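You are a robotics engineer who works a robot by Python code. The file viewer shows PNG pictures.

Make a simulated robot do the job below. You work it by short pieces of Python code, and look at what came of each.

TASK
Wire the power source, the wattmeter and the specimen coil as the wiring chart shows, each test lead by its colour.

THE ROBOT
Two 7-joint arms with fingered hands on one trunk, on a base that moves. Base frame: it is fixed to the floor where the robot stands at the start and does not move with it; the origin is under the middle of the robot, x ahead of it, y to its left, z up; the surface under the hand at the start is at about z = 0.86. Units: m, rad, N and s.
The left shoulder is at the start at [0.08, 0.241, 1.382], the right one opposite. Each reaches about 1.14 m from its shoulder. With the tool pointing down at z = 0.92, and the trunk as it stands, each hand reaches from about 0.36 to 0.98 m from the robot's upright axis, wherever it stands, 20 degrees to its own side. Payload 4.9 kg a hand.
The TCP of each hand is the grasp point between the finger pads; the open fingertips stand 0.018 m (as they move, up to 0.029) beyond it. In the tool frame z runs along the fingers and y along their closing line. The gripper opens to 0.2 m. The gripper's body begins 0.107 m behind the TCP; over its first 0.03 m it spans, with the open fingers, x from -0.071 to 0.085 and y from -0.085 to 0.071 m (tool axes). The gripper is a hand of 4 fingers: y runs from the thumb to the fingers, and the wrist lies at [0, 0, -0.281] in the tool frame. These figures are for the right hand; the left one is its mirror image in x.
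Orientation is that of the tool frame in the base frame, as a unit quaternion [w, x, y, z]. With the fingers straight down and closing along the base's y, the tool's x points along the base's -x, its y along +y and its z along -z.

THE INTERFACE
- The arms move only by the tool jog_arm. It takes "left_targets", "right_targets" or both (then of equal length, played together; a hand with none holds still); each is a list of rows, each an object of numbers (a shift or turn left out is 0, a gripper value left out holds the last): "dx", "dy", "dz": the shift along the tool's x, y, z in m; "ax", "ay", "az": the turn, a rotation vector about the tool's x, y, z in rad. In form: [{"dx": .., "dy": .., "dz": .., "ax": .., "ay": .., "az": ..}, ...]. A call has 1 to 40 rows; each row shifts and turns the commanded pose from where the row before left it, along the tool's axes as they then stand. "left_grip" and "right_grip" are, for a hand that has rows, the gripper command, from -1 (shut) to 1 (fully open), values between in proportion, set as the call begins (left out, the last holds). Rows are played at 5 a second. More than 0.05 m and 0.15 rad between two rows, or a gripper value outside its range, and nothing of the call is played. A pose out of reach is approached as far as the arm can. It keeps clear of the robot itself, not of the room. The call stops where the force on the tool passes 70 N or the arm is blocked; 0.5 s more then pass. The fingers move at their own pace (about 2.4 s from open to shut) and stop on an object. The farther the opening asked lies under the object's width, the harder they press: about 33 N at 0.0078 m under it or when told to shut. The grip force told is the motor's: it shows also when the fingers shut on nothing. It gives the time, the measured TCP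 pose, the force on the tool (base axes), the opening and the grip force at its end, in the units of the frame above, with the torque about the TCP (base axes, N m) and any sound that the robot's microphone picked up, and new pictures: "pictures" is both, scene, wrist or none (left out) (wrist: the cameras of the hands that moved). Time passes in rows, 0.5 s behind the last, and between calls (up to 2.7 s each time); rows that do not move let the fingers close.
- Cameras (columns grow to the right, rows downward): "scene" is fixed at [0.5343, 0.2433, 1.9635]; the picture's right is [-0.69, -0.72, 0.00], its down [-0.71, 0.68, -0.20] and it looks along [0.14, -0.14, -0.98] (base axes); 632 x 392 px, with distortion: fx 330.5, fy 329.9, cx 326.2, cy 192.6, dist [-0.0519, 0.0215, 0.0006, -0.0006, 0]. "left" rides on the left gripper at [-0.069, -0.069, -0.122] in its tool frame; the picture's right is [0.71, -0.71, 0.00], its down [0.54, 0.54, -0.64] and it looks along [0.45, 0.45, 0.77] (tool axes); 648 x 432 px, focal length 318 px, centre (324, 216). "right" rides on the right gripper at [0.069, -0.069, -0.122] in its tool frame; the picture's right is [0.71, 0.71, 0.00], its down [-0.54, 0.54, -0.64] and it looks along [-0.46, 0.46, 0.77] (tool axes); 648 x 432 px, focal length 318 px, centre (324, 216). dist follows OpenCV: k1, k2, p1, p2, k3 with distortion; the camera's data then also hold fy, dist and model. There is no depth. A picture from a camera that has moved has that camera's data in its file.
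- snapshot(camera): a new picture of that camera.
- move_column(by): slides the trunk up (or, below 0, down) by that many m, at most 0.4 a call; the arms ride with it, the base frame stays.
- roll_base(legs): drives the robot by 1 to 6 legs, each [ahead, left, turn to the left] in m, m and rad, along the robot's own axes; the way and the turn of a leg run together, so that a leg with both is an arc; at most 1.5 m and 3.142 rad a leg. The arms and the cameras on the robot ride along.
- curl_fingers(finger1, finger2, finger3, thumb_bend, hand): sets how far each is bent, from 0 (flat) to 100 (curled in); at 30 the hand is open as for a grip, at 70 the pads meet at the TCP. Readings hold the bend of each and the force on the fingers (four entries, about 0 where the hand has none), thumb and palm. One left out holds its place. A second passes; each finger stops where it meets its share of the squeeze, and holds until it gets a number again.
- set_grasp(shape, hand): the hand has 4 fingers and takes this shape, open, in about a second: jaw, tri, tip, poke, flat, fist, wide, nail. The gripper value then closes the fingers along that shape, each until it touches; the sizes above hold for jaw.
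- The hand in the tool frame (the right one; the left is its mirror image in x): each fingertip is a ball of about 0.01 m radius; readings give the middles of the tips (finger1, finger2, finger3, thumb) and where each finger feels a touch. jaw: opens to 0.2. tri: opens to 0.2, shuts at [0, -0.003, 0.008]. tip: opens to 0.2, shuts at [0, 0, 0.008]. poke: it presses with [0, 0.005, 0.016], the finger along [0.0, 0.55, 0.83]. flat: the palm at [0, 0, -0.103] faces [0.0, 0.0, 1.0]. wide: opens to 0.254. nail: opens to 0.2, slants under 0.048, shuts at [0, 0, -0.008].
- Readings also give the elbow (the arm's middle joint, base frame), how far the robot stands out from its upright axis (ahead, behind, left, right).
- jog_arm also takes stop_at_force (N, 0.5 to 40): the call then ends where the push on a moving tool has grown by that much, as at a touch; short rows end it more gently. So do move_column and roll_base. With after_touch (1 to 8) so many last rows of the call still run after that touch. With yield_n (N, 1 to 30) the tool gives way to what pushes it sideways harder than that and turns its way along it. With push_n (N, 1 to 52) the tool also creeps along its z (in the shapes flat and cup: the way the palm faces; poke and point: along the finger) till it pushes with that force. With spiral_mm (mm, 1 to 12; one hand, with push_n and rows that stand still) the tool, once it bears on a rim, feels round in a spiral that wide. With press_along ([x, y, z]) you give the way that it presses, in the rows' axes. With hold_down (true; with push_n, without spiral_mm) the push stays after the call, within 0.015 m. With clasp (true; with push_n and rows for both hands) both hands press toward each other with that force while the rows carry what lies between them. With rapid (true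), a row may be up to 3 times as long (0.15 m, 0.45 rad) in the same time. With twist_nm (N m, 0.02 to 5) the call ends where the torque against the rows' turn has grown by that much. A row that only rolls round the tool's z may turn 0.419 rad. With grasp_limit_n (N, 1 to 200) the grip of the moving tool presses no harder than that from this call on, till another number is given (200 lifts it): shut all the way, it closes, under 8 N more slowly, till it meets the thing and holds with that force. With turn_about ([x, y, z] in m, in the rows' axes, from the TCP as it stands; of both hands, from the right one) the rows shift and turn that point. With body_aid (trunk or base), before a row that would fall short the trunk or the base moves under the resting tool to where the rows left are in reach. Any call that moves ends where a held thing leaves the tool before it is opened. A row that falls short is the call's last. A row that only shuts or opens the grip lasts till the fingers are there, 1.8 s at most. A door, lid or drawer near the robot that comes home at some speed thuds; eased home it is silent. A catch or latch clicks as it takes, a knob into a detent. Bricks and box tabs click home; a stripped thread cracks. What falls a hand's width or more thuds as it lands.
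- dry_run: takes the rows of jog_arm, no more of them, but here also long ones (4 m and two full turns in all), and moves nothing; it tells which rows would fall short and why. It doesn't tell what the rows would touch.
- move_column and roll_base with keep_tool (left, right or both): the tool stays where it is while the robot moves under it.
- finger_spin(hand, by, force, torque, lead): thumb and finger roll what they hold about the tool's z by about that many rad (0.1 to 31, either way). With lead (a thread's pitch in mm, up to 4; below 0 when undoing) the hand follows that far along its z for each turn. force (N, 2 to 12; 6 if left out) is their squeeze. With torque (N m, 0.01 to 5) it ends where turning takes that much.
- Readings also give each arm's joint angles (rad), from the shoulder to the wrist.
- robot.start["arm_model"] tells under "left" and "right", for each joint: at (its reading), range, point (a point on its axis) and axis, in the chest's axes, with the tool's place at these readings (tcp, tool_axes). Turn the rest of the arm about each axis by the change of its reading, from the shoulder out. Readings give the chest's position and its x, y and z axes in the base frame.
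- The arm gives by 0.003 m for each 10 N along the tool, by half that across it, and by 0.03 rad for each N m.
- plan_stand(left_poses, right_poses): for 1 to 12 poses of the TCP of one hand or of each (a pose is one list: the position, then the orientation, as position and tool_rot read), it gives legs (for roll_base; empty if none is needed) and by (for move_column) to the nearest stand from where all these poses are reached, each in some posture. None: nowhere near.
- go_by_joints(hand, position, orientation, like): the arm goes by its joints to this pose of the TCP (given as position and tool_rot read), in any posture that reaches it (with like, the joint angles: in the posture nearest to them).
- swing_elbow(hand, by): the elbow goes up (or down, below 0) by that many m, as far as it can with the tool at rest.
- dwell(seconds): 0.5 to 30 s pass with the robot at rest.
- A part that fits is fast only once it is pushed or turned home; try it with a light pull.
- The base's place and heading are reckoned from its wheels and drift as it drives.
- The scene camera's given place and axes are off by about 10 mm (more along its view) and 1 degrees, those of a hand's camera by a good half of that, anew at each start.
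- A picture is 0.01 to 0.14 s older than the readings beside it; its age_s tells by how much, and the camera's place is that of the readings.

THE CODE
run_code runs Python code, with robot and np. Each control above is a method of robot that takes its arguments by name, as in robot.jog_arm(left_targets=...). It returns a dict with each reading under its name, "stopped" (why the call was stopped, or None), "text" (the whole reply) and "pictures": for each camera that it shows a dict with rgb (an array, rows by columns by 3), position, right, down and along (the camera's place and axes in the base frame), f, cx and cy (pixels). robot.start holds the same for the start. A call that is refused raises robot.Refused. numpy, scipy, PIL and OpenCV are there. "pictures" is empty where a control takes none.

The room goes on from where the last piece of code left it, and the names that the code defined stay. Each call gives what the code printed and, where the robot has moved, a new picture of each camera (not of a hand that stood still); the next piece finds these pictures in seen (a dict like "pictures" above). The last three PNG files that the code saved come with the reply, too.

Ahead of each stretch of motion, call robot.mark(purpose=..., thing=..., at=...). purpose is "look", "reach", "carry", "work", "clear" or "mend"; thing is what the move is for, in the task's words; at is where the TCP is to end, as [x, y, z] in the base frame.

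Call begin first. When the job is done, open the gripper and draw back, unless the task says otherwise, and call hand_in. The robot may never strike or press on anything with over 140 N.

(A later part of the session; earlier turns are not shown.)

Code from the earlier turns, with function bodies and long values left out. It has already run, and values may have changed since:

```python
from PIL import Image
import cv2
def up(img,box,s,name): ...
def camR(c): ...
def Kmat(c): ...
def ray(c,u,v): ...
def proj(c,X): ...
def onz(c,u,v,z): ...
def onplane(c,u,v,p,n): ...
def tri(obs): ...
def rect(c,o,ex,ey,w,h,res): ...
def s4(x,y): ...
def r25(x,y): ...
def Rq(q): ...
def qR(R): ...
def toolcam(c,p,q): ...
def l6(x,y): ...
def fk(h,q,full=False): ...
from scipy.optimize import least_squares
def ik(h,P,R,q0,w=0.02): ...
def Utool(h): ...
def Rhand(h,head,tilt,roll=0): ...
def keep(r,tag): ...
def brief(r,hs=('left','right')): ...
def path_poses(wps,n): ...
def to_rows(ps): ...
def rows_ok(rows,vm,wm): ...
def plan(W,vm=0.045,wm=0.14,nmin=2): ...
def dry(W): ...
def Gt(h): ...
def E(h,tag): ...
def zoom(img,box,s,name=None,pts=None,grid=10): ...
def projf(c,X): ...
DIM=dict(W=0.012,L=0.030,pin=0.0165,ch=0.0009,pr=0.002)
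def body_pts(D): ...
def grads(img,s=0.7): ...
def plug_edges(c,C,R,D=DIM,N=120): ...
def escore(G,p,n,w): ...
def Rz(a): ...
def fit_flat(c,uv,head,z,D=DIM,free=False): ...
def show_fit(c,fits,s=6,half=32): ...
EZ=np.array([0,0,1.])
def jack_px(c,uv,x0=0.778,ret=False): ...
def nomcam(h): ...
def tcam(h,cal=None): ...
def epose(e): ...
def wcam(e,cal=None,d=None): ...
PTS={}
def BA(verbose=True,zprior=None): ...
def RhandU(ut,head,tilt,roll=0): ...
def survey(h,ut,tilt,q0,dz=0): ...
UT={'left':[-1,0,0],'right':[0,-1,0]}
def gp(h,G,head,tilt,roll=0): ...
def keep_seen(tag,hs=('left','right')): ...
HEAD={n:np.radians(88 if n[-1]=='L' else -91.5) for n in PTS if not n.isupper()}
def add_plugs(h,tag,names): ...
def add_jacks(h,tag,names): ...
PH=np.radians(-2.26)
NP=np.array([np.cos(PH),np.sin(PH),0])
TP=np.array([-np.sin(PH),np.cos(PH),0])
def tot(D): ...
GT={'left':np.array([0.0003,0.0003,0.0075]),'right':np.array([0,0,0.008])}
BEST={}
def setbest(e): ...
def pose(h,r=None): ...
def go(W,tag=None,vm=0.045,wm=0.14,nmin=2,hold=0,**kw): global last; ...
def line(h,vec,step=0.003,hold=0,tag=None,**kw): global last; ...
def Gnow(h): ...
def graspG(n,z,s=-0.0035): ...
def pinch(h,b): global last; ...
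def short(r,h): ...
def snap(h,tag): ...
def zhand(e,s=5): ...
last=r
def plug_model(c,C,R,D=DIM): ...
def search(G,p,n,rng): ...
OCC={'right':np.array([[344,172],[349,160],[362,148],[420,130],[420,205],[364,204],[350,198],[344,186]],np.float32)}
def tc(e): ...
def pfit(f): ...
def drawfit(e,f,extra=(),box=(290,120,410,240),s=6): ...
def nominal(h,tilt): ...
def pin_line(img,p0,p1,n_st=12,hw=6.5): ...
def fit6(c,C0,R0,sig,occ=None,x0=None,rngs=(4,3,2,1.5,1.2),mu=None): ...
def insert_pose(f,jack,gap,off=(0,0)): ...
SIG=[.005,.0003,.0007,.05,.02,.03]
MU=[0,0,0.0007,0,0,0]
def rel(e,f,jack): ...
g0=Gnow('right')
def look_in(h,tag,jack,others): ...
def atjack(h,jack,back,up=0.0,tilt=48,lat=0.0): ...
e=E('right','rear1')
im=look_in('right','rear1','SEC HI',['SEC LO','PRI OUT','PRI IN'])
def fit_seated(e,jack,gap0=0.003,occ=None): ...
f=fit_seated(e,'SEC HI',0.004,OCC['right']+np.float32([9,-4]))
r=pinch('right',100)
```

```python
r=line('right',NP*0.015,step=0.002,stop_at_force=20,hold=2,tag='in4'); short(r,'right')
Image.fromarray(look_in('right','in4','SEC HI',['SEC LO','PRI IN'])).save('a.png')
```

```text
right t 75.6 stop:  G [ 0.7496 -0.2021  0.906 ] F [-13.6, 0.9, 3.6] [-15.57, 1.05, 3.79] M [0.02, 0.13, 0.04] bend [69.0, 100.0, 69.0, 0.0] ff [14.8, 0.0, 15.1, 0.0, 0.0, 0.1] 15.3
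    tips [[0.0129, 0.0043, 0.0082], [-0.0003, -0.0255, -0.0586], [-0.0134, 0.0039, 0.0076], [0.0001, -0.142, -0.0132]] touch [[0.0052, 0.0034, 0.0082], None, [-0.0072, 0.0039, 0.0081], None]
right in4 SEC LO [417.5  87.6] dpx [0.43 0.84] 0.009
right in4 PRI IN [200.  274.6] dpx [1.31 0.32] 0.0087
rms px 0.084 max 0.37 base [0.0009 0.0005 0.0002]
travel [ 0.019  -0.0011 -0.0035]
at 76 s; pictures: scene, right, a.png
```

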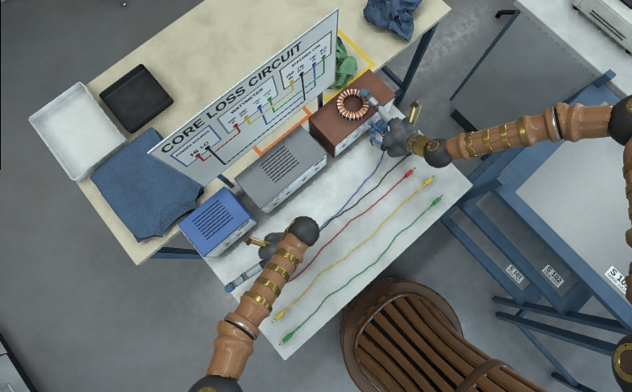

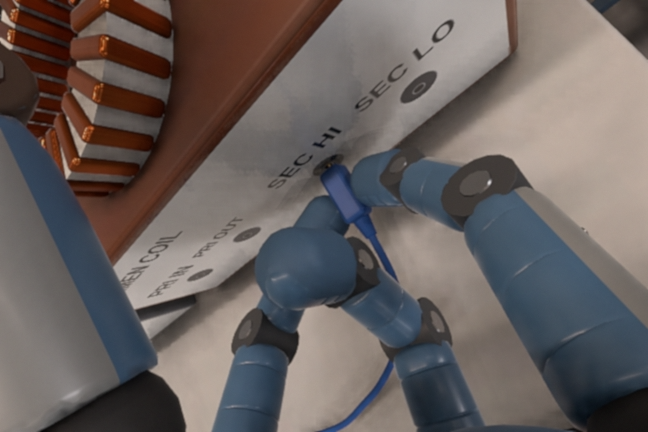

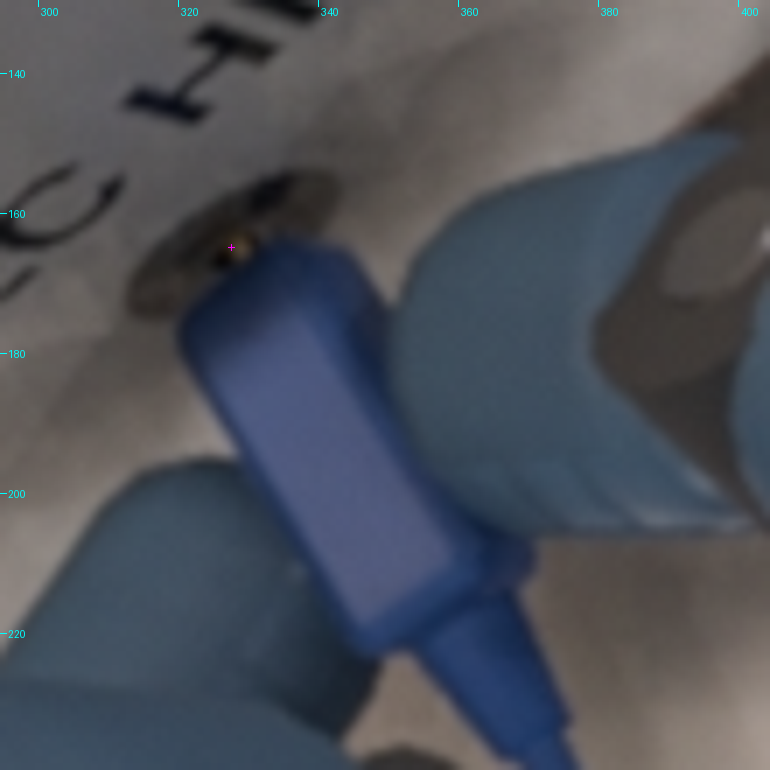

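```python
e=E('right','in4');f=fit_seated(e,'SEC HI',0.003,OCC['right']+np.float32([4,4]))
Image.fromarray(drawfit(e,f,projf(wcam(e),PTS['SEC HI']))).save('a.png');print(last['text'])
```

```text
fwd,left,up mm [-3.45 -0.35 -0.55] roll,pitch,yaw deg [ 8.7 -3.3 -0.4] sd [0.29 0.18 0.41] [1.5 1.6 0.6] rms 0.49 tip [ 0.783  -0.2039  0.906 ]
time_s: 75.6
left_position: [0.6623, 0.3793, 0.8788]
left_tool_rot: [0.231, -0.614, 0.729, 0.195]
left_ft_force: [0.0, 0.0, -0.6]
left_mean force: [-0.1, 0.35, -0.4]
left_moment: [0.05, 0.04, 0.0]
left_opening: 0.1295
left_finger_force: 0.1
left_shape: fingers
left_bend: [4.0, 71.0, 100.0, 93.0]
left_finger forces: [0.0, 0.0, 0.0, 0.0, 0.0, 0.1]
left_fingertips: [[-0.1402, -0.0003, -0.0096], [-0.0003, 0.0132, 0.0036], [-0.0292, 0.0018, -0.0693], [0.0, 0.0273, -0.0361]]
left_joint angles: [0.304, 1.243, -2.004, 1.443, -2.133, 1.681, 1.161]
left_elbow: [0.492, 0.5627, 1.2988]
right_position: [0.7437, -0.2016, 0.9113]
right_tool_rot: [0.28, -0.636, 0.658, -0.29]
right_ft_force: [-13.6, 0.9, 3.6]
right_mean force: [-15.57, 1.05, 3.79]
right_moment: [0.02, 0.13, 0.04]
right_opening: 0.1333
right_finger_force: 15.3
right_shape: fingers
right_bend: [69.0, 100.0, 69.0, 0.0]
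right_finger forces: [14.8, 0.0, 15.1, 0.0, 0.0, 0.1]
right_fingertips: [[0.0129, 0.0043, 0.0082], [-0.0003, -0.0255, -0.0586], [-0.0134, 0.0039, 0.0076], [0.0001, -0.142, -0.0132]]
right_touch: [[0.0052, 0.0034, 0.0082], -, [-0.0072, 0.0039, 0.0081], -]
right_joint angles: [1.103, 1.47, -2.349, 1.78, -0.005, -0.648, -1.288]
right_elbow: [0.3052, -0.3907, 1.3872]
right joints allow a turn about the tool's z of: [6.283, -2.094]
trunk travel left (down, up): [-0.479, 0.361]
robot x, y, heading: [0.0028, 0.2303, 0.002]
stands out: [0.844, 0.3, 0.414, 0.712]
chest position: [0.0037, 0.2299, 1.4609]
chest axes: [[1.0, -0.0008, -0.003], [0.0008, 1.0, 0.0014], [0.003, -0.0014, 1.0]]
at 76 s; pictures: a.png
```

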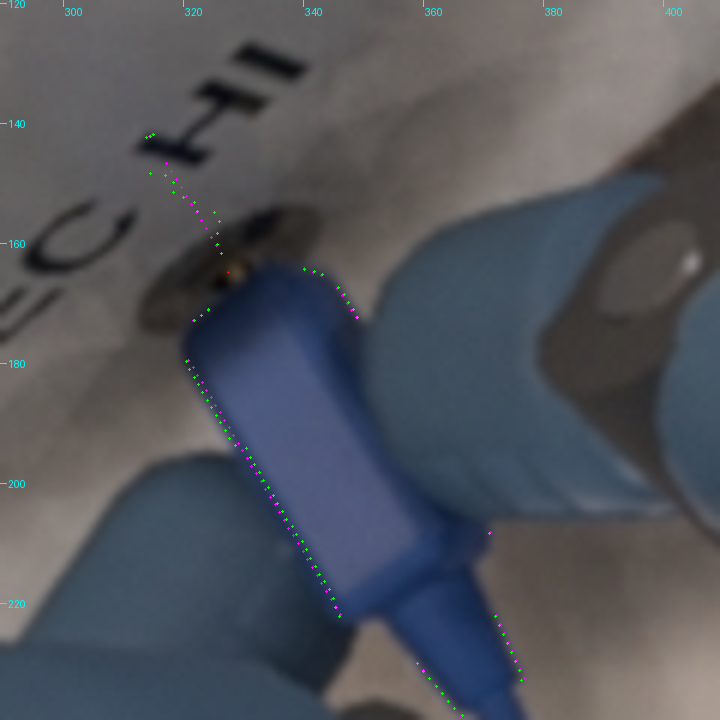

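```python
r=line('right',NP*0.003+EZ*0.003,step=0.001,hold=3,tag='in5'); short(r,'right')
im=look_in('right','in5','SEC HI',['SEC LO','PRI IN'])
e=E('right','in5');f=fit_seated(e,'SEC HI',0.003,OCC['right']+np.float32([4,4]))
Image.fromarray(np.hstack([im[:720],drawfit(e,f,projf(wcam(e),PTS['SEC HI']))])).save('a.png')
```

```text
right t 77.7 stop:  G [ 0.7536 -0.2021  0.9078] F [-14.3, 1.0, 0.7] [-13.61, 1.06, 0.18] M [0.01, 0.13, 0.0] bend [69.0, 100.0, 69.0, 0.0] ff [14.1, 0.0, 14.1, 0.0, 0.0, 0.0] 14.1
    tips [[0.0122, 0.0046, 0.0082], [-0.0003, -0.0255, -0.0586], [-0.0131, 0.0049, 0.0085], [0.0001, -0.142, -0.0132]] touch [[0.0062, 0.0051, 0.0082], None, [-0.0069, 0.0045, 0.0084], None]
   > heard: snap
right in5 SEC LO [422.5  93.6] dpx [-0.86 -1.  ] 0.0088
right in5 PRI IN [203.6 278. ] dpx [ 0.14 -0.94] 0.0086
rms px 0.084 max 0.37 base [0.0009 0.0005 0.0002]
travel [ 0.0222 -0.001  -0.0021]
  fwd,left,up mm [-0.16 -0.14 -0.24] roll,pitch,yaw deg [ 9.8 -2.2 -0.7] sd [0.36 0.18 0.41] [1.6 2.5 0.9] rms 0.46 tip [ 0.7864 -0.2039  0.9056]
at 78 s; pictures: scene, right, a.png
```

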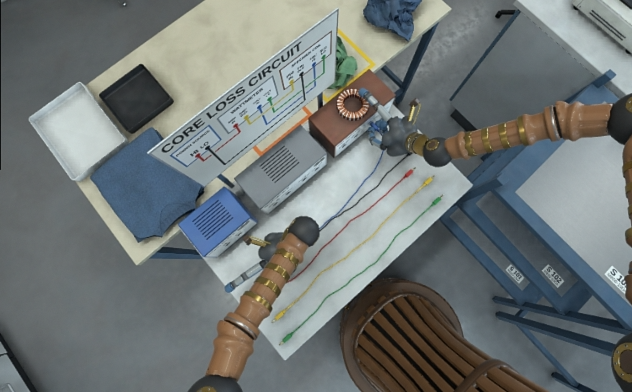

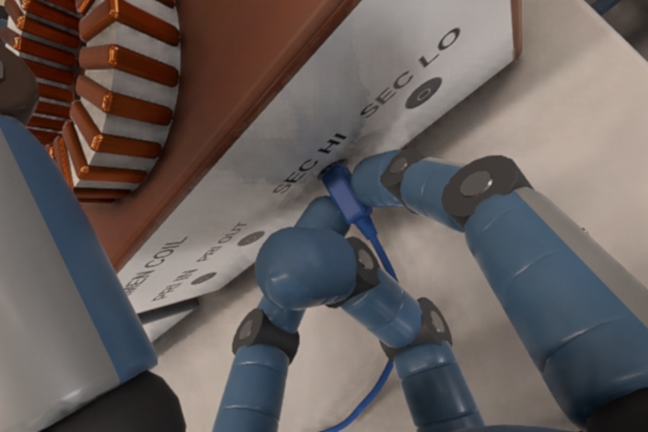

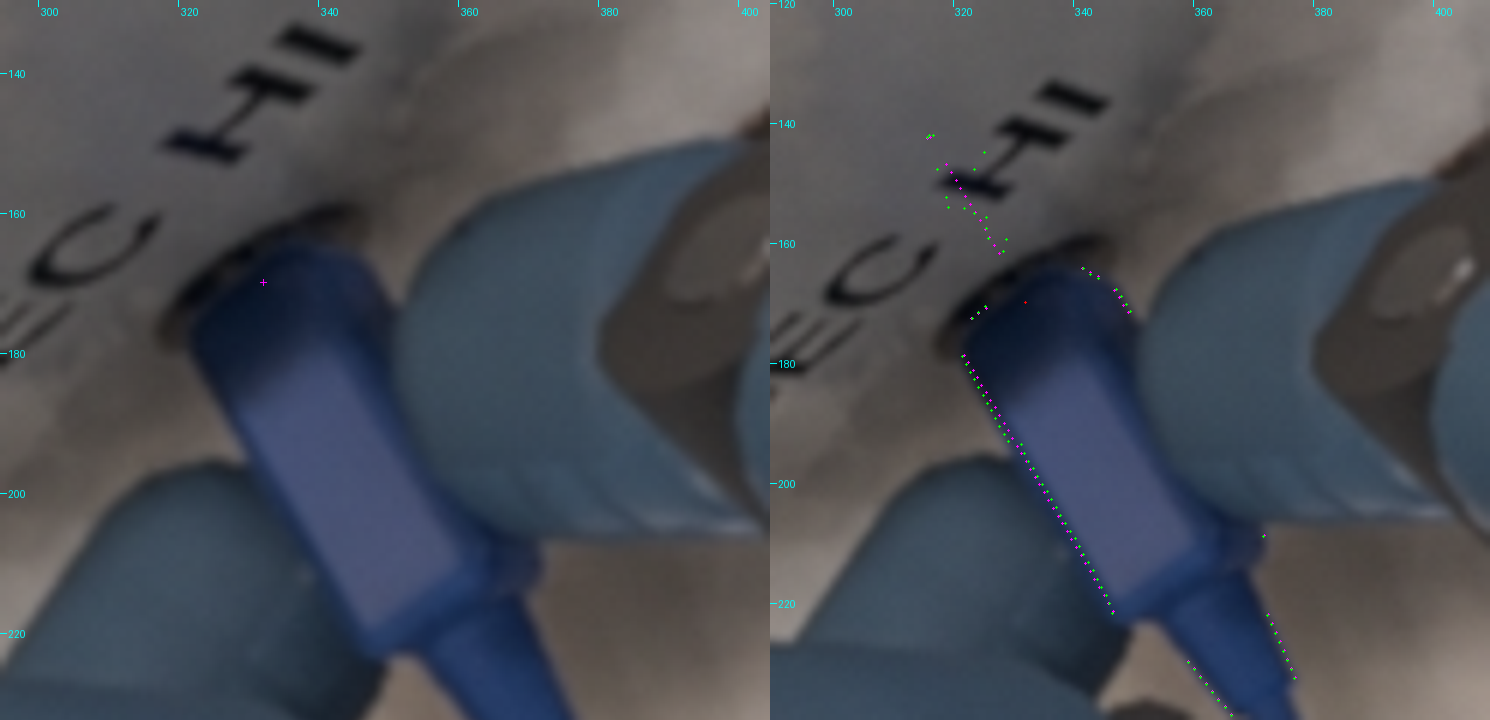

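```python
robot.mark(purpose="work",thing="blue test lead in SEC HI, light pull",at=[0.742,-0.2016,0.911])
r=line('right',-NP*0.012,step=0.004,hold=3,tag='pull2'); short(r,'right')
im=look_in('right','pull2','SEC HI',['SEC LO','PRI OUT','PRI IN'])
e=E('right','pull2');f=fit_seated(e,'SEC HI',0.0,OCC['right']+np.float32([4,0]))
robot.mark(purpose="clear",thing="blue test lead in SEC HI",at=[0.69,-0.19,0.97])
r=pinch('right',64); short(r,'right')
Image.fromarray(im).save('a.png')
chest_p=np.array(last['chest position'])
qr=np.array(last['right_joint angles'])
for tl in(37,45):
  for P,hd in [([0.672,0.385,0.87],80),([0.632,0.41,0.87],88),([0.587,0.478,0.87],88),([0.52,0.45,0.87],88),([0.454,0.48,0.87],88),([0.76,0.097,0.905],-2),([0.775,0.417,0.905],-2)]:
    q,er=ik('right',np.array(P),RhandU(UT['right'],hd,tl),np.array([0.2,1.3,-2,1.5,0.5,-1,-2]));print(tl,P,hd,q.round(2),round(er,4),fk('right',q,True)[2][3].round(2))
```

```text
right t 79.1 stop:  G [ 0.7482 -0.202   0.9072] F [2.8, 1.4, -4.8] [2.08, 0.65, -4.83] M [0.01, 0.04, 0.02] bend [69.0, 100.0, 68.0, 0.0] ff [8.8, 0.0, 9.6, 0.0, 0.0, 0.0] 9.3
    tips [[0.0129, 0.0009, 0.0082], [-0.0003, -0.0255, -0.0586], [-0.0145, 0.0012, 0.0085], [0.0001, -0.142, -0.0132]] touch [[0.0061, 0.0014, 0.0076], None, [-0.0075, 0.0016, 0.0083], None]
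right pull2 SEC LO [416.4  85.9] dpx [0.43 0.71] 0.0089
right pull2 PRI OUT [247.2 232. ] dpx [0.79 0.15] 0.0089
right pull2 PRI IN [200.4 272.5] dpx [0.72 0.08] 0.0087
rms px 0.083 max 0.37 base [0.0009 0.0005 0.0001]
travel [ 0.0175 -0.0009 -0.0025]
  fwd,left,up mm [1.46 0.25 0.34] roll,pitch,yaw deg [ 5.  -0.6 -0.7] sd [0.35 0.18 0.41] [1.7 2.5 1. ] rms 0.46 tip [ 0.7881 -0.2035  0.9053]
right t 80.1 stop:  G [ 0.7484 -0.202   0.9077] F [-0.1, 0.0, -0.1] [0.79, 0.13, -1.68] M [-0.01, 0.0, -0.01] bend [64.0, 100.0, 64.0, 0.0] ff [0.0, 0.0, 0.0, 0.1, 0.0, 0.0] 0.1
    tips [[0.0244, -0.0004, 0.0077], [-0.0003, -0.0255, -0.0586], [-0.0252, 0.0002, 0.0081], [0.0001, -0.142, -0.0132]] touch None
37 [0.672, 0.385, 0.87] 80 [ 0.03  1.57 -2.54  1.4   0.46  0.09 -1.91] 0.0004 [ 0.53 -0.    1.42]
37 [0.632, 0.41, 0.87] 88 [-0.01  1.57 -2.55  1.42  0.4   0.13 -1.93] 0.0004 [0.53 0.01 1.43]
37 [0.587, 0.478, 0.87] 88 [-0.12  1.56 -2.51  1.45  0.5   0.03 -1.95] 0.0005 [0.52 0.06 1.42]
37 [0.52, 0.45, 0.87] 88 [ 0.03  1.5  -2.4   1.67  0.56 -0.18 -2.17] 0.0003 [0.52 0.   1.4 ]
37 [0.454, 0.48, 0.87] 88 [ 0.05  1.39 -2.28  1.76  0.57 -0.38 -2.26] 0.0002 [ 0.52 -0.01  1.35]
37 [0.76, 0.097, 0.905] -2 [ 0.69  1.19 -2.    1.73  0.41 -1.12 -1.63] 0.0001 [ 0.42 -0.24  1.28]
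37 [0.775, 0.417, 0.905] -2 [-0.07  1.16 -1.77  1.19  0.56 -1.2  -1.52] 0.0001 [0.48 0.05 1.27]
45 [0.672, 0.385, 0.87] 80 [ 0.19  1.44 -2.39  1.4   0.38  0.09 -2.05] 0.0003 [ 0.52 -0.07  1.37]
45 [0.632, 0.41, 0.87] 88 [ 0.13  1.45 -2.41  1.41  0.33  0.15 -2.05] 0.0004 [ 0.52 -0.04  1.38]
45 [0.587, 0.478, 0.87] 88 [ 0.04  1.42 -2.36  1.45  0.4   0.03 -2.08] 0.0003 [ 0.52 -0.    1.37]
45 [0.52, 0.45, 0.87] 88 [ 0.18  1.37 -2.31  1.66  0.38 -0.15 -2.2 ] 0.0002 [ 0.51 -0.06  1.34]
45 [0.454, 0.48, 0.87] 88 [ 0.17  1.28 -2.25  1.76  0.36 -0.32 -2.23] 0.0002 [ 0.5  -0.05  1.31]
45 [0.76, 0.097, 0.905] -2 [ 0.73  1.13 -2.03  1.76  0.18 -1.14 -1.55] 0.0002 [ 0.4  -0.25  1.25]
45 [0.775, 0.417, 0.905] -2 [-0.06  1.12 -1.8   1.22  0.37 -1.24 -1.41] 0.0002 [0.48 0.05 1.26]
at 80 s; pictures: scene, right, a.png
```

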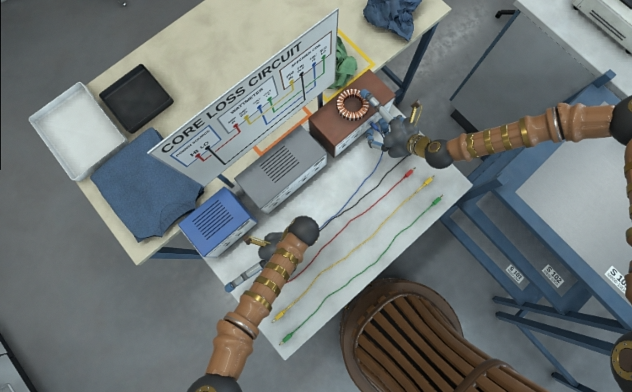

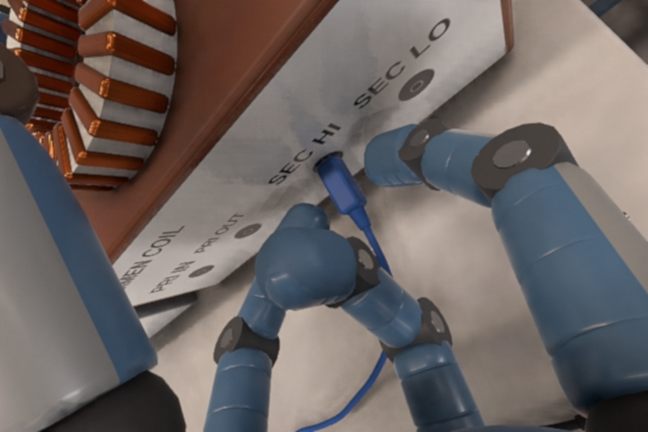

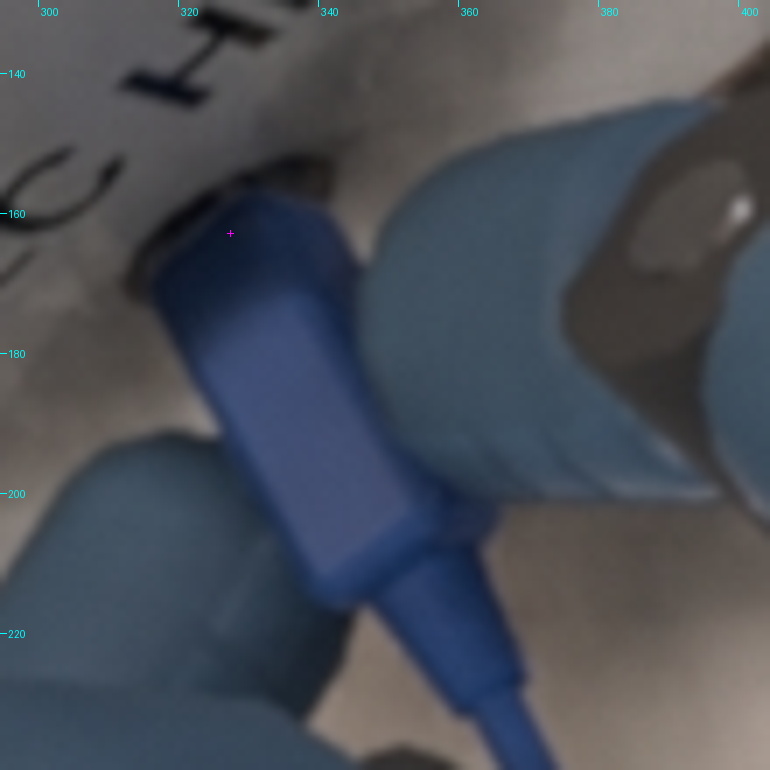

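```python
BEST.clear()
robot.mark(purpose="clear",thing="blue test lead",at=[0.68,-0.14,0.975])
Gl=Gnow('left');Gr=Gnow('right')
W=dict(left=[gp('left',Gl+[0,0.002,0.04],80,35),gp('left',Gl+[-0.01,0.04,0.12],76,30)],
       right=[gp('right',Gr+[-0.008,0,0.025],-2,48),gp('right',[0.68,-0.14,0.97],6,48)])
r=go(W,tag='up1',vm=0.035); short(r,'left');short(r,'right')
e=E('left','up1');c=wcam(e)
C,hd,sc=fit_flat(c,projf(c,[0.672,0.388,0.866])[0],np.radians(76),0.866);print(C,np.degrees(hd),sc)
Image.fromarray(show_fit(c,[(C,Rz(hd))],s=6,half=45)[0]).save('a.png')
```

```text
left t 81.8 stop:  G [0.6532 0.422  0.9919] F [-0.7, 0.1, -0.7] None M [0.05, -0.01, -0.01] bend [4.0, 71.0, 100.0, 94.0] ff [0.0, 0.1, 0.0, 0.1, 0.0, 0.1] 0.0
    tips [[-0.1402, -0.0003, -0.0096], [-0.0003, 0.0132, 0.0036], [-0.0292, 0.0017, -0.0706], [0.0, 0.0273, -0.0361]] touch None
right t 81.8 stop:  G [ 0.6805 -0.1407  0.9693] F [0.1, 0.4, -0.3] None M [0.01, 0.03, -0.03] bend [64.0, 100.0, 64.0, 0.0] ff [0.0, 0.1, 0.0, 0.0, 0.0, 0.0] 0.2
    tips [[0.0244, -0.0004, 0.0077], [-0.0003, -0.0255, -0.0586], [-0.0252, 0.0002, 0.0081], [0.0001, -0.142, -0.0132]] touch None
[0.6715 0.3875 0.866 ] 78.37400328635937 47.464319088560735
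at 82 s; pictures: scene, right, left, a.png
```

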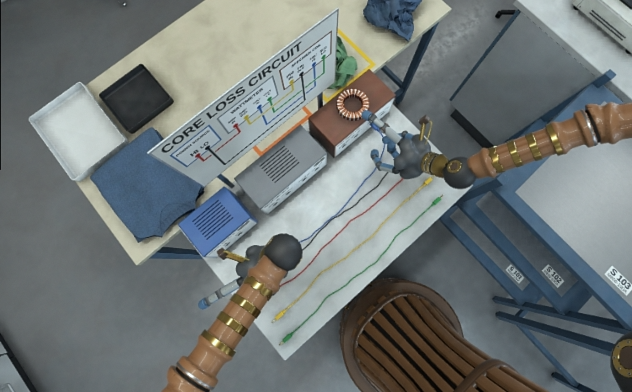

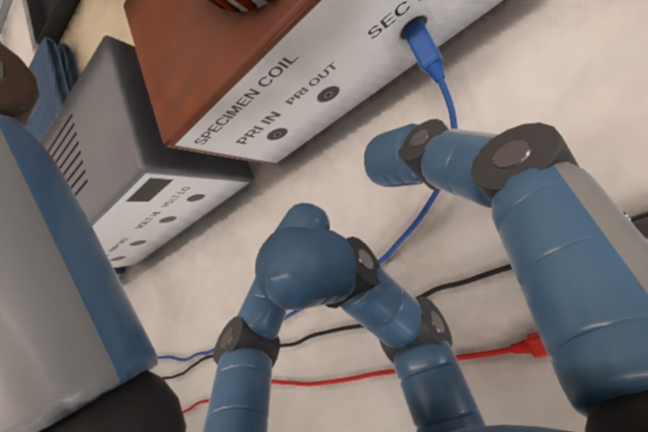

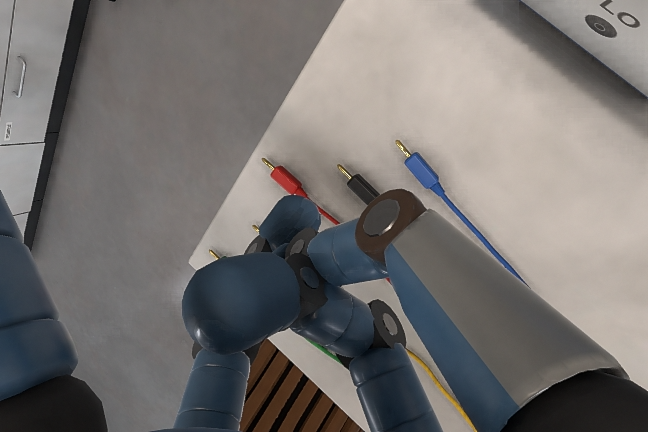

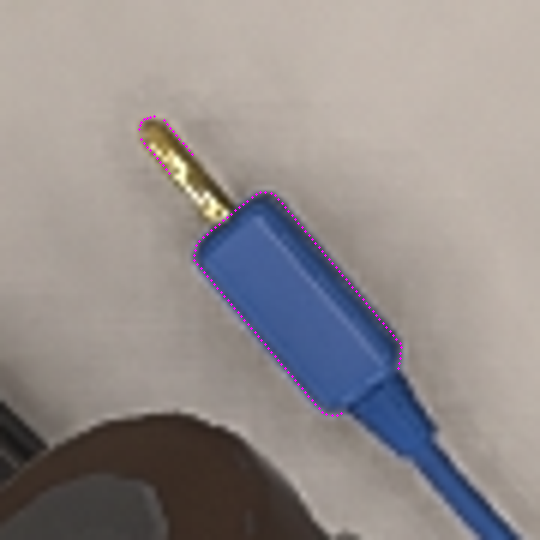

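```python
PTS['blueL3']=C;HEAD['blueL3']=hd
robot.mark(purpose="reach",thing="blue test lead, left plug",at=[0.670,0.376,0.878])
r=pinch('right',67.5)
setbest(E('right','up1'))
GT['right']=np.array([0,0,0.008])
S0=-0.0045
W=dict(left=[gp('left',[0.60,0.66,1.06],62,22),gp('left',[0.52,0.90,1.06],50,12)],
       right=[gp('right',[0.66,0.12,0.99],40,48),gp('right',[0.665,0.345,0.93],76,48),gp('right',graspG('blueL3',0.886,S0),np.degrees(hd),48)])
dry(W)
r=go(W,tag='astride_bl',hold=1,left_grip=1); short(r,'left');short(r,'right')
def look_plug(tag,n,h='right'):
    e=E(h,tag);c=wcam(e)
    C,hd,sc=fit_flat(c,projf(c,PTS[n])[0],HEAD[n],0.866)
    f=fit6(c,C,Rz(hd),[.005,.005,.0001,.005,.005,.1],OCC['right']+np.float32([5,-2]));pfit(f)
    C=f['C'];hd=np.arctan2(f['R'][1,0],f['R'][0,0]);print(n,'moved',C-PTS[n],np.degrees(hd-HEAD[n]).round(1),'now',C,np.degrees(hd).round(1),'score',round(sc,1))
    PTS[n+'_']=C;HEAD[n+'_']=hd
    return drawfit(e,f,box=(290,115,420,245),s=5)
Image.fromarray(look_plug('astride_bl','blueL3')).save('a.png')
```

```text
16 every row is in reach
left fingertips at the last pose, as now bent (base frame): [[0.605, 1.003, 1.107], [0.509, 0.909, 1.064], [0.526, 0.911, 1.143], [0.493, 0.911, 1.103]]
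right fingertips at the last pose, as now bent (base frame): [[0.684, 0.38, 0.887], [0.661, 0.352, 0.951], [0.651, 0.387, 0.887], [0.683, 0.461, 1.007]]
left t 87.1 stop:  G [0.5194 0.9017 1.0584] F [-0.5, 0.2, -0.7] None M [0.0, 0.01, -0.02] bend [11.0, 11.0, 11.0, 0.0] ff [0.1, 0.1, 0.0, 0.1, 0.1, 0.0] 0.1
    tips [[-0.138, -0.0004, -0.0094], [-0.0004, 0.138, -0.0088], [0.138, -0.0004, -0.0089], [-0.0006, -0.1365, -0.0115]] touch None
right t 87.1 stop:  G [0.6677 0.3829 0.8875] F [0.4, 0.0, -0.5] None M [0.01, 0.0, -0.04] bend [67.0, 100.0, 67.0, 0.0] ff [0.0, 0.0, 0.0, 0.0, 0.1, 0.0] 0.1
    tips [[0.0174, -0.0001, 0.0077], [-0.0003, -0.0255, -0.0586], [-0.0166, -0.0003, 0.0081], [0.0001, -0.142, -0.0132]] touch None
  fwd,left,up mm [-0.07  0.12 -0.  ] roll,pitch,yaw deg [ 0.  -0.  -0.3] sd [0.23 0.06 0.1 ] [0.3 0.3 0.2] rms 0.08 tip [0.6791 0.4194 0.866 ]
blueL3 moved [ 0.0013  0.     -0.    ] 0.3 now [0.6728 0.3876 0.866 ] 78.7 score 22.3
at 87 s; pictures: scene, right, left, a.png
```

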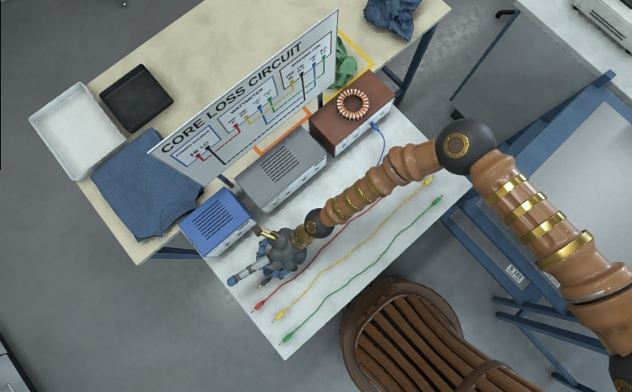

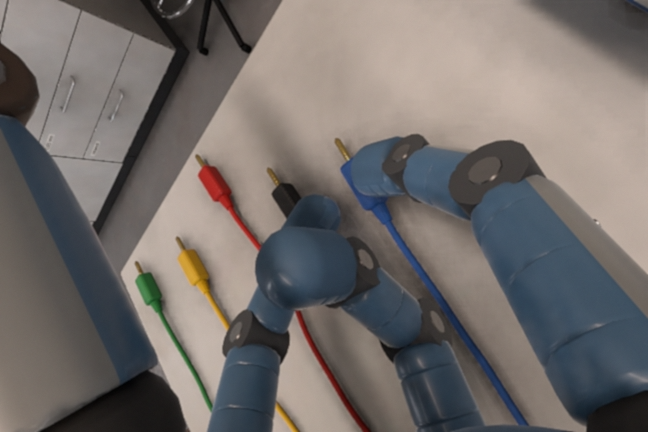

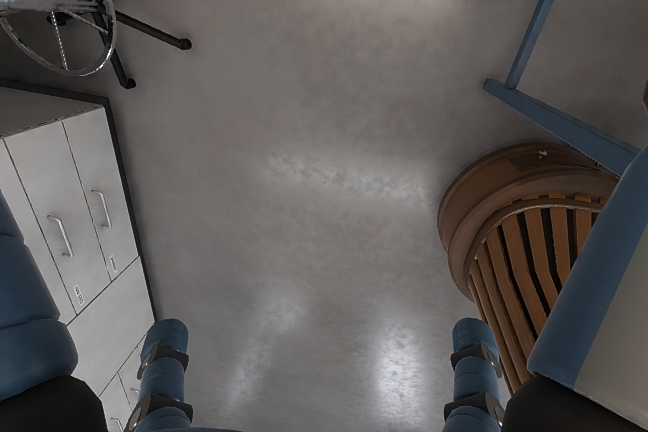

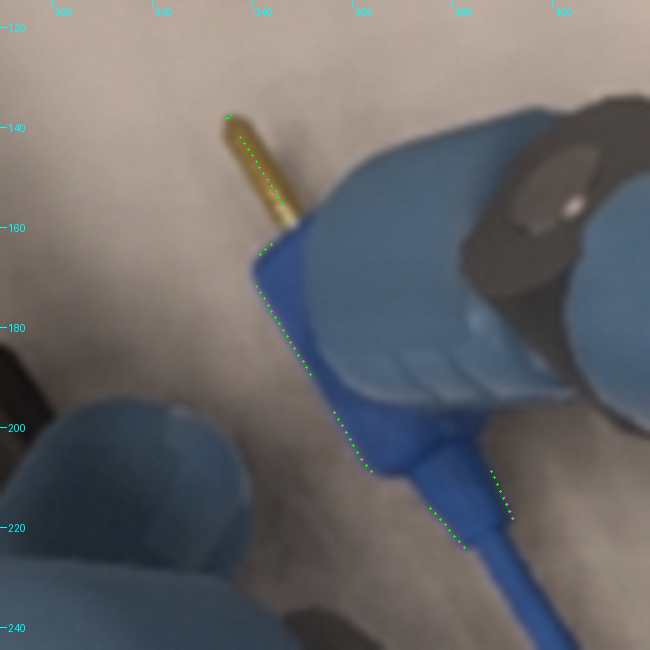

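```python
def steps(h,poses,hold=0,tag=None,**kw):
    global last
    rows=to_rows([pose(h)]+poses)+[{'dx':0}]*hold
    r=robot.jog_arm(**{h+'_targets':rows},pictures='wrist' if tag else 'none',**kw);last=r;BEST.pop(h,None)
    if tag: keep(r,tag);setbest(E(h,tag))
    return r
def touch_down(n,tag,tilt=48,h='right'):
    z0=Gnow(h)[2];zs=[z0-0.002,min(z0-0.005,0.882),0.878,0.8755,0.874,0.873,0.872,0.871,0.870,0.869,0.868,0.867,0.866]
    r=steps(h,[gp(h,graspG(n,z,S0),np.degrees(HEAD[n]),tilt) for z in zs],stop_at_force=2.5,tag=tag);short(r,h);return r
r=touch_down('blueL3_','touch_bl')
C0,R0=nominal('right',48)
e1=E('right','touch_bl');ft=fit6(tc(e1),C0,R0,[.005,.005,.0001,.005,.005,.1],OCC['right']+np.float32([4,-2]));pfit(ft)
Image.fromarray(drawfit(e1,ft)).save('a.png')
```

```text
right t 89.5 stop: stopped in row 10 (right hand): the force on the tool change G [0.6722 0.3829 0.8721] F [0.4, 0.2, 2.6] None M [0.02, -0.05, -0.01] bend [67.0, 100.0, 67.0, 0.0] ff [1.8, 0.0, 1.2, 0.0, 0.1, 0.0] 1.1
    tips [[0.0174, -0.0001, 0.0077], [-0.0003, -0.0255, -0.0586], [-0.0166, -0.0003, 0.0081], [0.0001, -0.142, -0.0132]] touch [[0.0152, 0.0053, 0.0202], None, [-0.0154, 0.0062, 0.0197], None]
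  fwd,left,up mm [0.18 0.67 0.01] roll,pitch,yaw deg [-0.   0.  -0.2] sd [0.17 0.06 0.1 ] [0.3 0.3 0.2] rms 0.14 tip [-0.0005 -0.0199  0.0387]
at 90 s; pictures: scene, right, a.png
```

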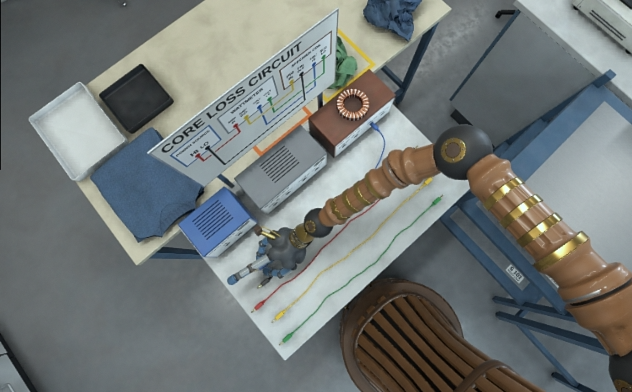

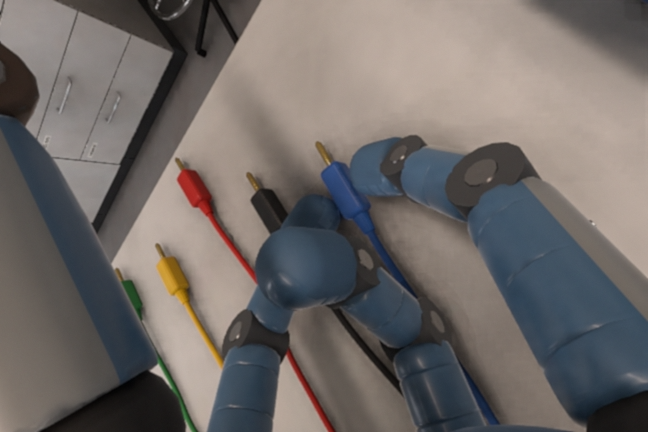

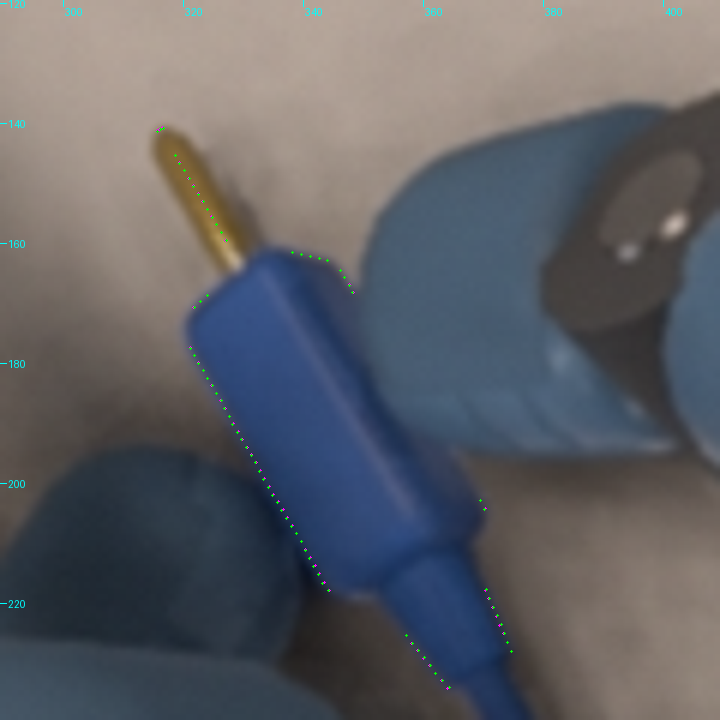

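```python
def grip(tag,h='right'):
    r=pinch(h,100);short(r,h);e=snap(h,tag);setbest(e)
    f=fit6(tc(e),C0,R0,SIG,OCC['right'],mu=MU);pfit(f);return e,f
e,fg=grip('grip_bl')
Image.fromarray(drawfit(e,fg)).save('a.png')
```

```text
right t 90.4 stop:  G [0.6722 0.3829 0.8721] F [-0.1, 0.1, 0.1] [0.06, 0.44, 1.24] M [-0.03, -0.01, -0.02] bend [70.0, 100.0, 69.0, 0.0] ff [9.1, 0.0, 9.0, 0.0, 0.0, 0.1] 8.5
    tips [[0.0125, -0.0003, 0.0071], [-0.0003, -0.0255, -0.0586], [-0.0141, -0.0001, 0.0069], [0.0001, -0.142, -0.0132]] touch [[0.0067, -0.0003, 0.0072], None, [-0.0066, -0.0001, 0.0066], None]
  fwd,left,up mm [-1.2   0.33  1.3 ] roll,pitch,yaw deg [ 0.9 -0.  -0.4] sd [0.3  0.21 0.48] [2.  0.9 0.4] rms 0.28 tip [-0.0001 -0.02    0.0368]
at 90 s; pictures: scene, a.png
```

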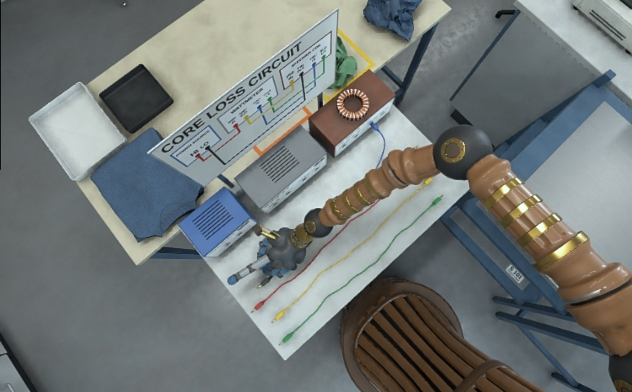

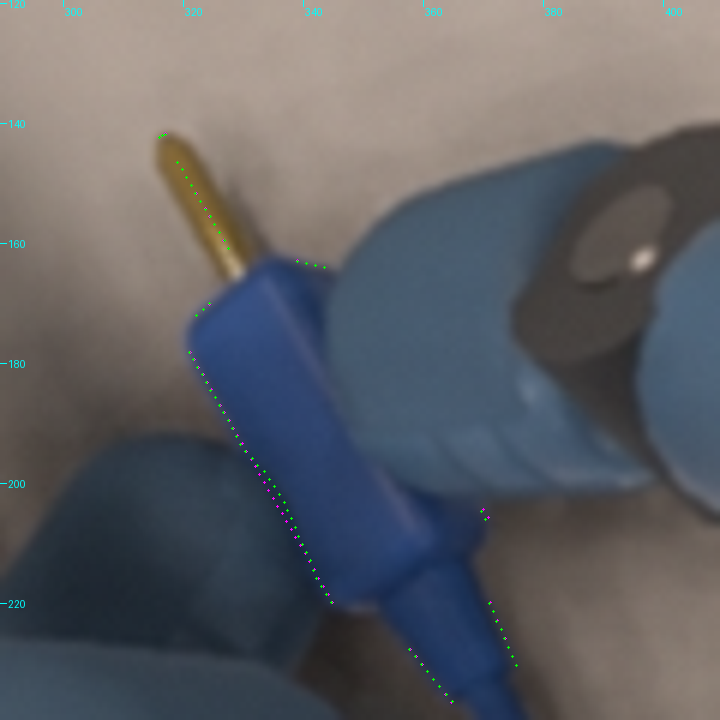

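```python
ORDER=['HI','LO','AMP IN','AMP OUT','VOLT HI','VOLT LO','PRI IN','PRI OUT','SEC HI','SEC LO']
DONE=['SEC HI']
FMASK=[np.array(p,np.float32) for p in([[340,165],[360,138],[440,112],[560,115],[648,250],[648,432],[505,432],[455,225],[350,208]],[[275,215],[305,186],[345,195],[380,245],[460,300],[490,432],[195,432],[205,330],[248,255]],[[0,40],[45,60],[45,120],[165,350],[190,432],[0,432]],[[315,135],[335,150],[385,235],[360,245],[315,185]])]
def visible_jacks(e,skip=()):
    c=wcam(e);out=[]
    for n in ORDER:
        if n in DONE or n in skip: continue
        if np.dot(PTS[n]-c['position'],c['along'])<0.08 or np.linalg.norm(PTS[n]-c['position'])>0.3: continue
        ring=projf(c,[PTS[n]+0.012*(TP*np.cos(a)+EZ*np.sin(a)) for a in np.linspace(0,6.28,9)])
        if ring.min()<3 or ring[:,0].max()>644 or ring[:,1].max()>428: continue
        if any(cv2.pointPolygonTest(m,(float(u),float(v)),False)>=0 for m in FMASK for u,v in ring): continue
        out.append(n)
    return out
def locate(e,skip=()):
    """pose of this picture against the known jacks"""
    c=wcam(e);ob=[]
    for n in visible_jacks(e,skip):
        u0=projf(c,PTS[n])[0];u,rad,im=jack_px(c,u0,PTS[n][0]+(0.1-PTS[n][1])*np.tan(-PH),ret=True)
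        ok=0.0082<rad<0.0092 and np.linalg.norm(u-u0)<6;print('  ',n,(u-u0).round(2),round(rad,4),'' if ok else 'dropped')
        if ok: ob.append((n,u))
    if ob:
        f=lambda d:np.r_[np.concatenate([(projf(wcam(e,None,d),PTS[n])[0]-u)/0.25 for n,u in ob]),d/[.0008,.0008,.0006,.002,.002,.002]]
        s=least_squares(f,np.zeros(6),x_scale=1e-3,loss='soft_l1',f_scale=2);e['d']=s.x;print('   d mm',(s.x[:3]*1e3).round(2),'res px',(s.fun[:-6]*0.25).round(2))
    setbest(e);return ob
def carry(f,jack,mid,tag,vm=0.035):
    robot.mark(purpose="carry",thing=CUR+" test lead to "+jack,at=list(map(float,insert_pose(f,jack,0.0)[0])))
    r=go({'right':mid+[insert_pose(f,jack,0.02)]},tag=tag,vm=vm,wm=0.12,hold=1); short(r,'right')
    e=E('right',tag);ob=locate(e)
    f=fit6(tc(e),C0,R0,SIG,OCC['right'],mu=MU,x0=f['x']);pfit(f);rel(e,f,jack)
    Image.fromarray(drawfit(e,f,projf(wcam(e),PTS[jack]),box=(270,95,410,235),s=6)).save('a.png');return e,f
CUR='blue'
G=Gnow('right')
e,f=carry(fg,'VOLT HI',[gp('right',G+[0,-0.008,0.03],76,48),gp('right',[0.685,0.25,0.95],40,48),gp('right',[0.705,0.12,0.925],4,48)],'front_VHI')
```

```text
right t 94.0 stop:  G [0.7265 0.0996 0.9089] F [0.0, 0.7, 0.1] None M [0.03, 0.0, 0.01] bend [70.0, 100.0, 69.0, 0.0] ff [8.9, 0.0, 8.9, 0.1, 0.0, 0.1] 8.4
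    tips [[0.0125, -0.0003, 0.0071], [-0.0003, -0.0255, -0.0586], [-0.0141, -0.0001, 0.0069], [0.0001, -0.142, -0.0132]] touch [[0.006, 0.0002, 0.0072], None, [-0.0069, 0.0, 0.0074], None]
   AMP IN [0.11 0.67] 0.0087 
   AMP OUT [-0.03  0.86] 0.0088 
   VOLT HI [-0.33  1.17] 0.0089 
   VOLT LO [-0.7  1.4] 0.0089 
   d mm [ 0.17 -0.57  0.21] res px [-0.03  0.03 -0.03 -0.02 -0.   -0.06  0.04  0.03]
  fwd,left,up mm [-0.73  0.4   1.03] roll,pitch,yaw deg [ 6.2 -0.2 -0.6] sd [0.31 0.21 0.49] [1.6 1.  0.4] rms 0.46 tip [-0.0001 -0.0202  0.0372]
  tip rel jack: depth -19.52 left 0.10 up -0.26 mm; axis yaw -0.1 pitch-up -0.1
at 94 s; pictures: scene, right, a.png
```

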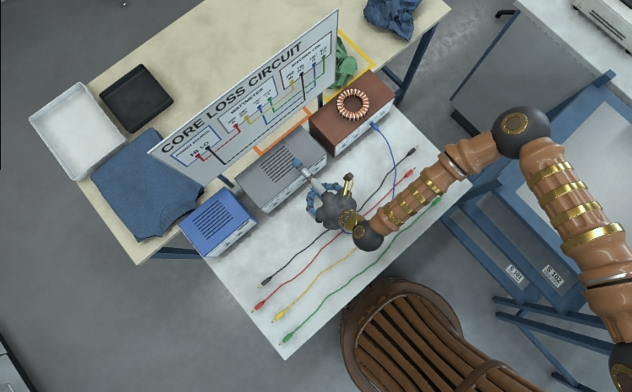

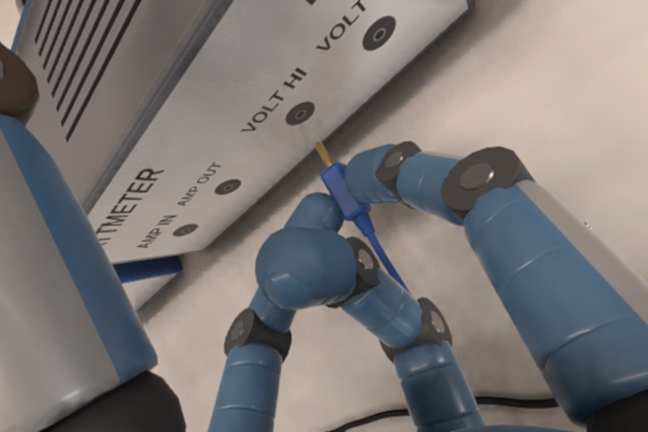

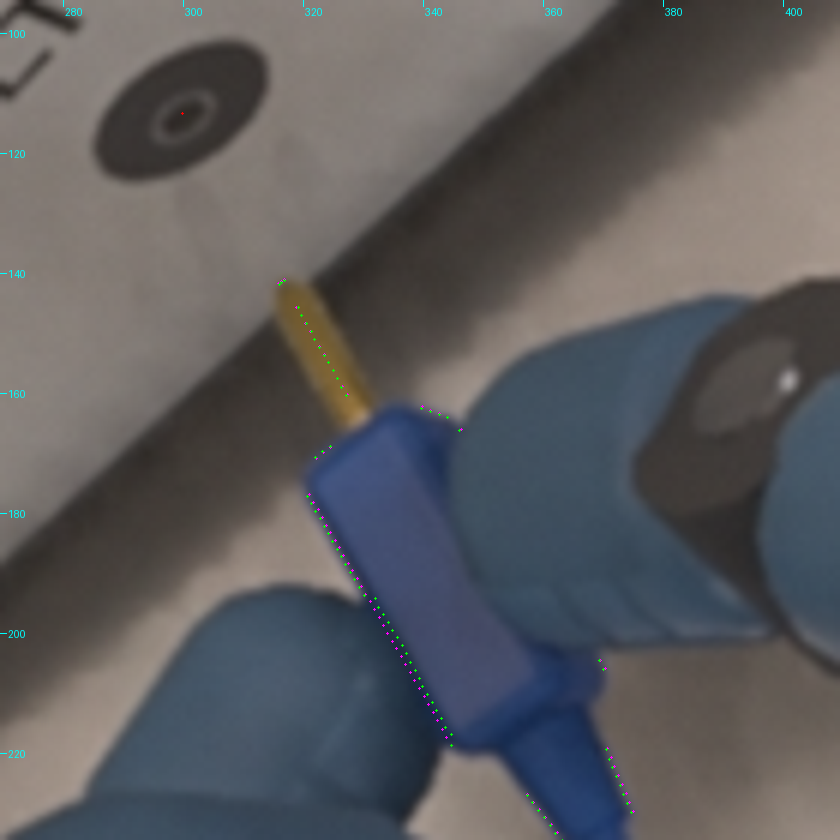

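```python
def enter(f,jack,tag):
    global g0
    robot.mark(purpose="work",thing=CUR+" test lead into "+jack,at=list(map(float,insert_pose(f,jack,-0.0176)[0])))
    g0=Gnow('right')
    gaps=[0.016,0.012,0.008,0.005,0.003,0.001,-0.001,-0.003,-0.005,-0.007,-0.009]
    r=steps('right',[insert_pose(f,jack,g) for g in gaps],stop_at_force=5,tag=tag);short(r,'right')
    e=E('right',tag);locate(e,skip=[jack]);t=rel(e,f,jack);return e,t
def zin(e,jack): return np.array(zoom(e['c']['rgb'],(295,125,405,240),7,None,projf(wcam(e),PTS[jack]),20))
e,t=enter(f,'VOLT HI','enter_VHI')
Image.fromarray(zin(e,'VOLT HI')).save('a.png')
```

```text
right t 96.7 stop:  G [0.7536 0.0981 0.9089] F [-3.7, 0.6, 0.6] None M [0.0, 0.0, 0.0] bend [70.0, 100.0, 69.0, 0.0] ff [10.1, 0.0, 9.9, 0.0, 0.0, 0.1] 9.9
    tips [[0.0127, 0.0016, 0.0066], [-0.0003, -0.0255, -0.0586], [-0.0141, 0.0012, 0.0073], [0.0001, -0.142, -0.0132]] touch [[0.0065, 0.0019, 0.0059], None, [-0.007, 0.001, 0.0062], None]
   AMP IN [ 1.86 -0.37] 0.0087 
   AMP OUT [ 1.71 -0.3 ] 0.0089 
   VOLT LO [1.47 0.3 ] 0.0089 
   d mm [0.12 0.37 1.01] res px [-0.11  0.    0.01  0.04  0.02 -0.03]
  tip rel jack: depth 7.49 left 0.56 up 0.55 mm; axis yaw -0.1 pitch-up -0.2
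at 97 s; pictures: scene, right, a.png
```

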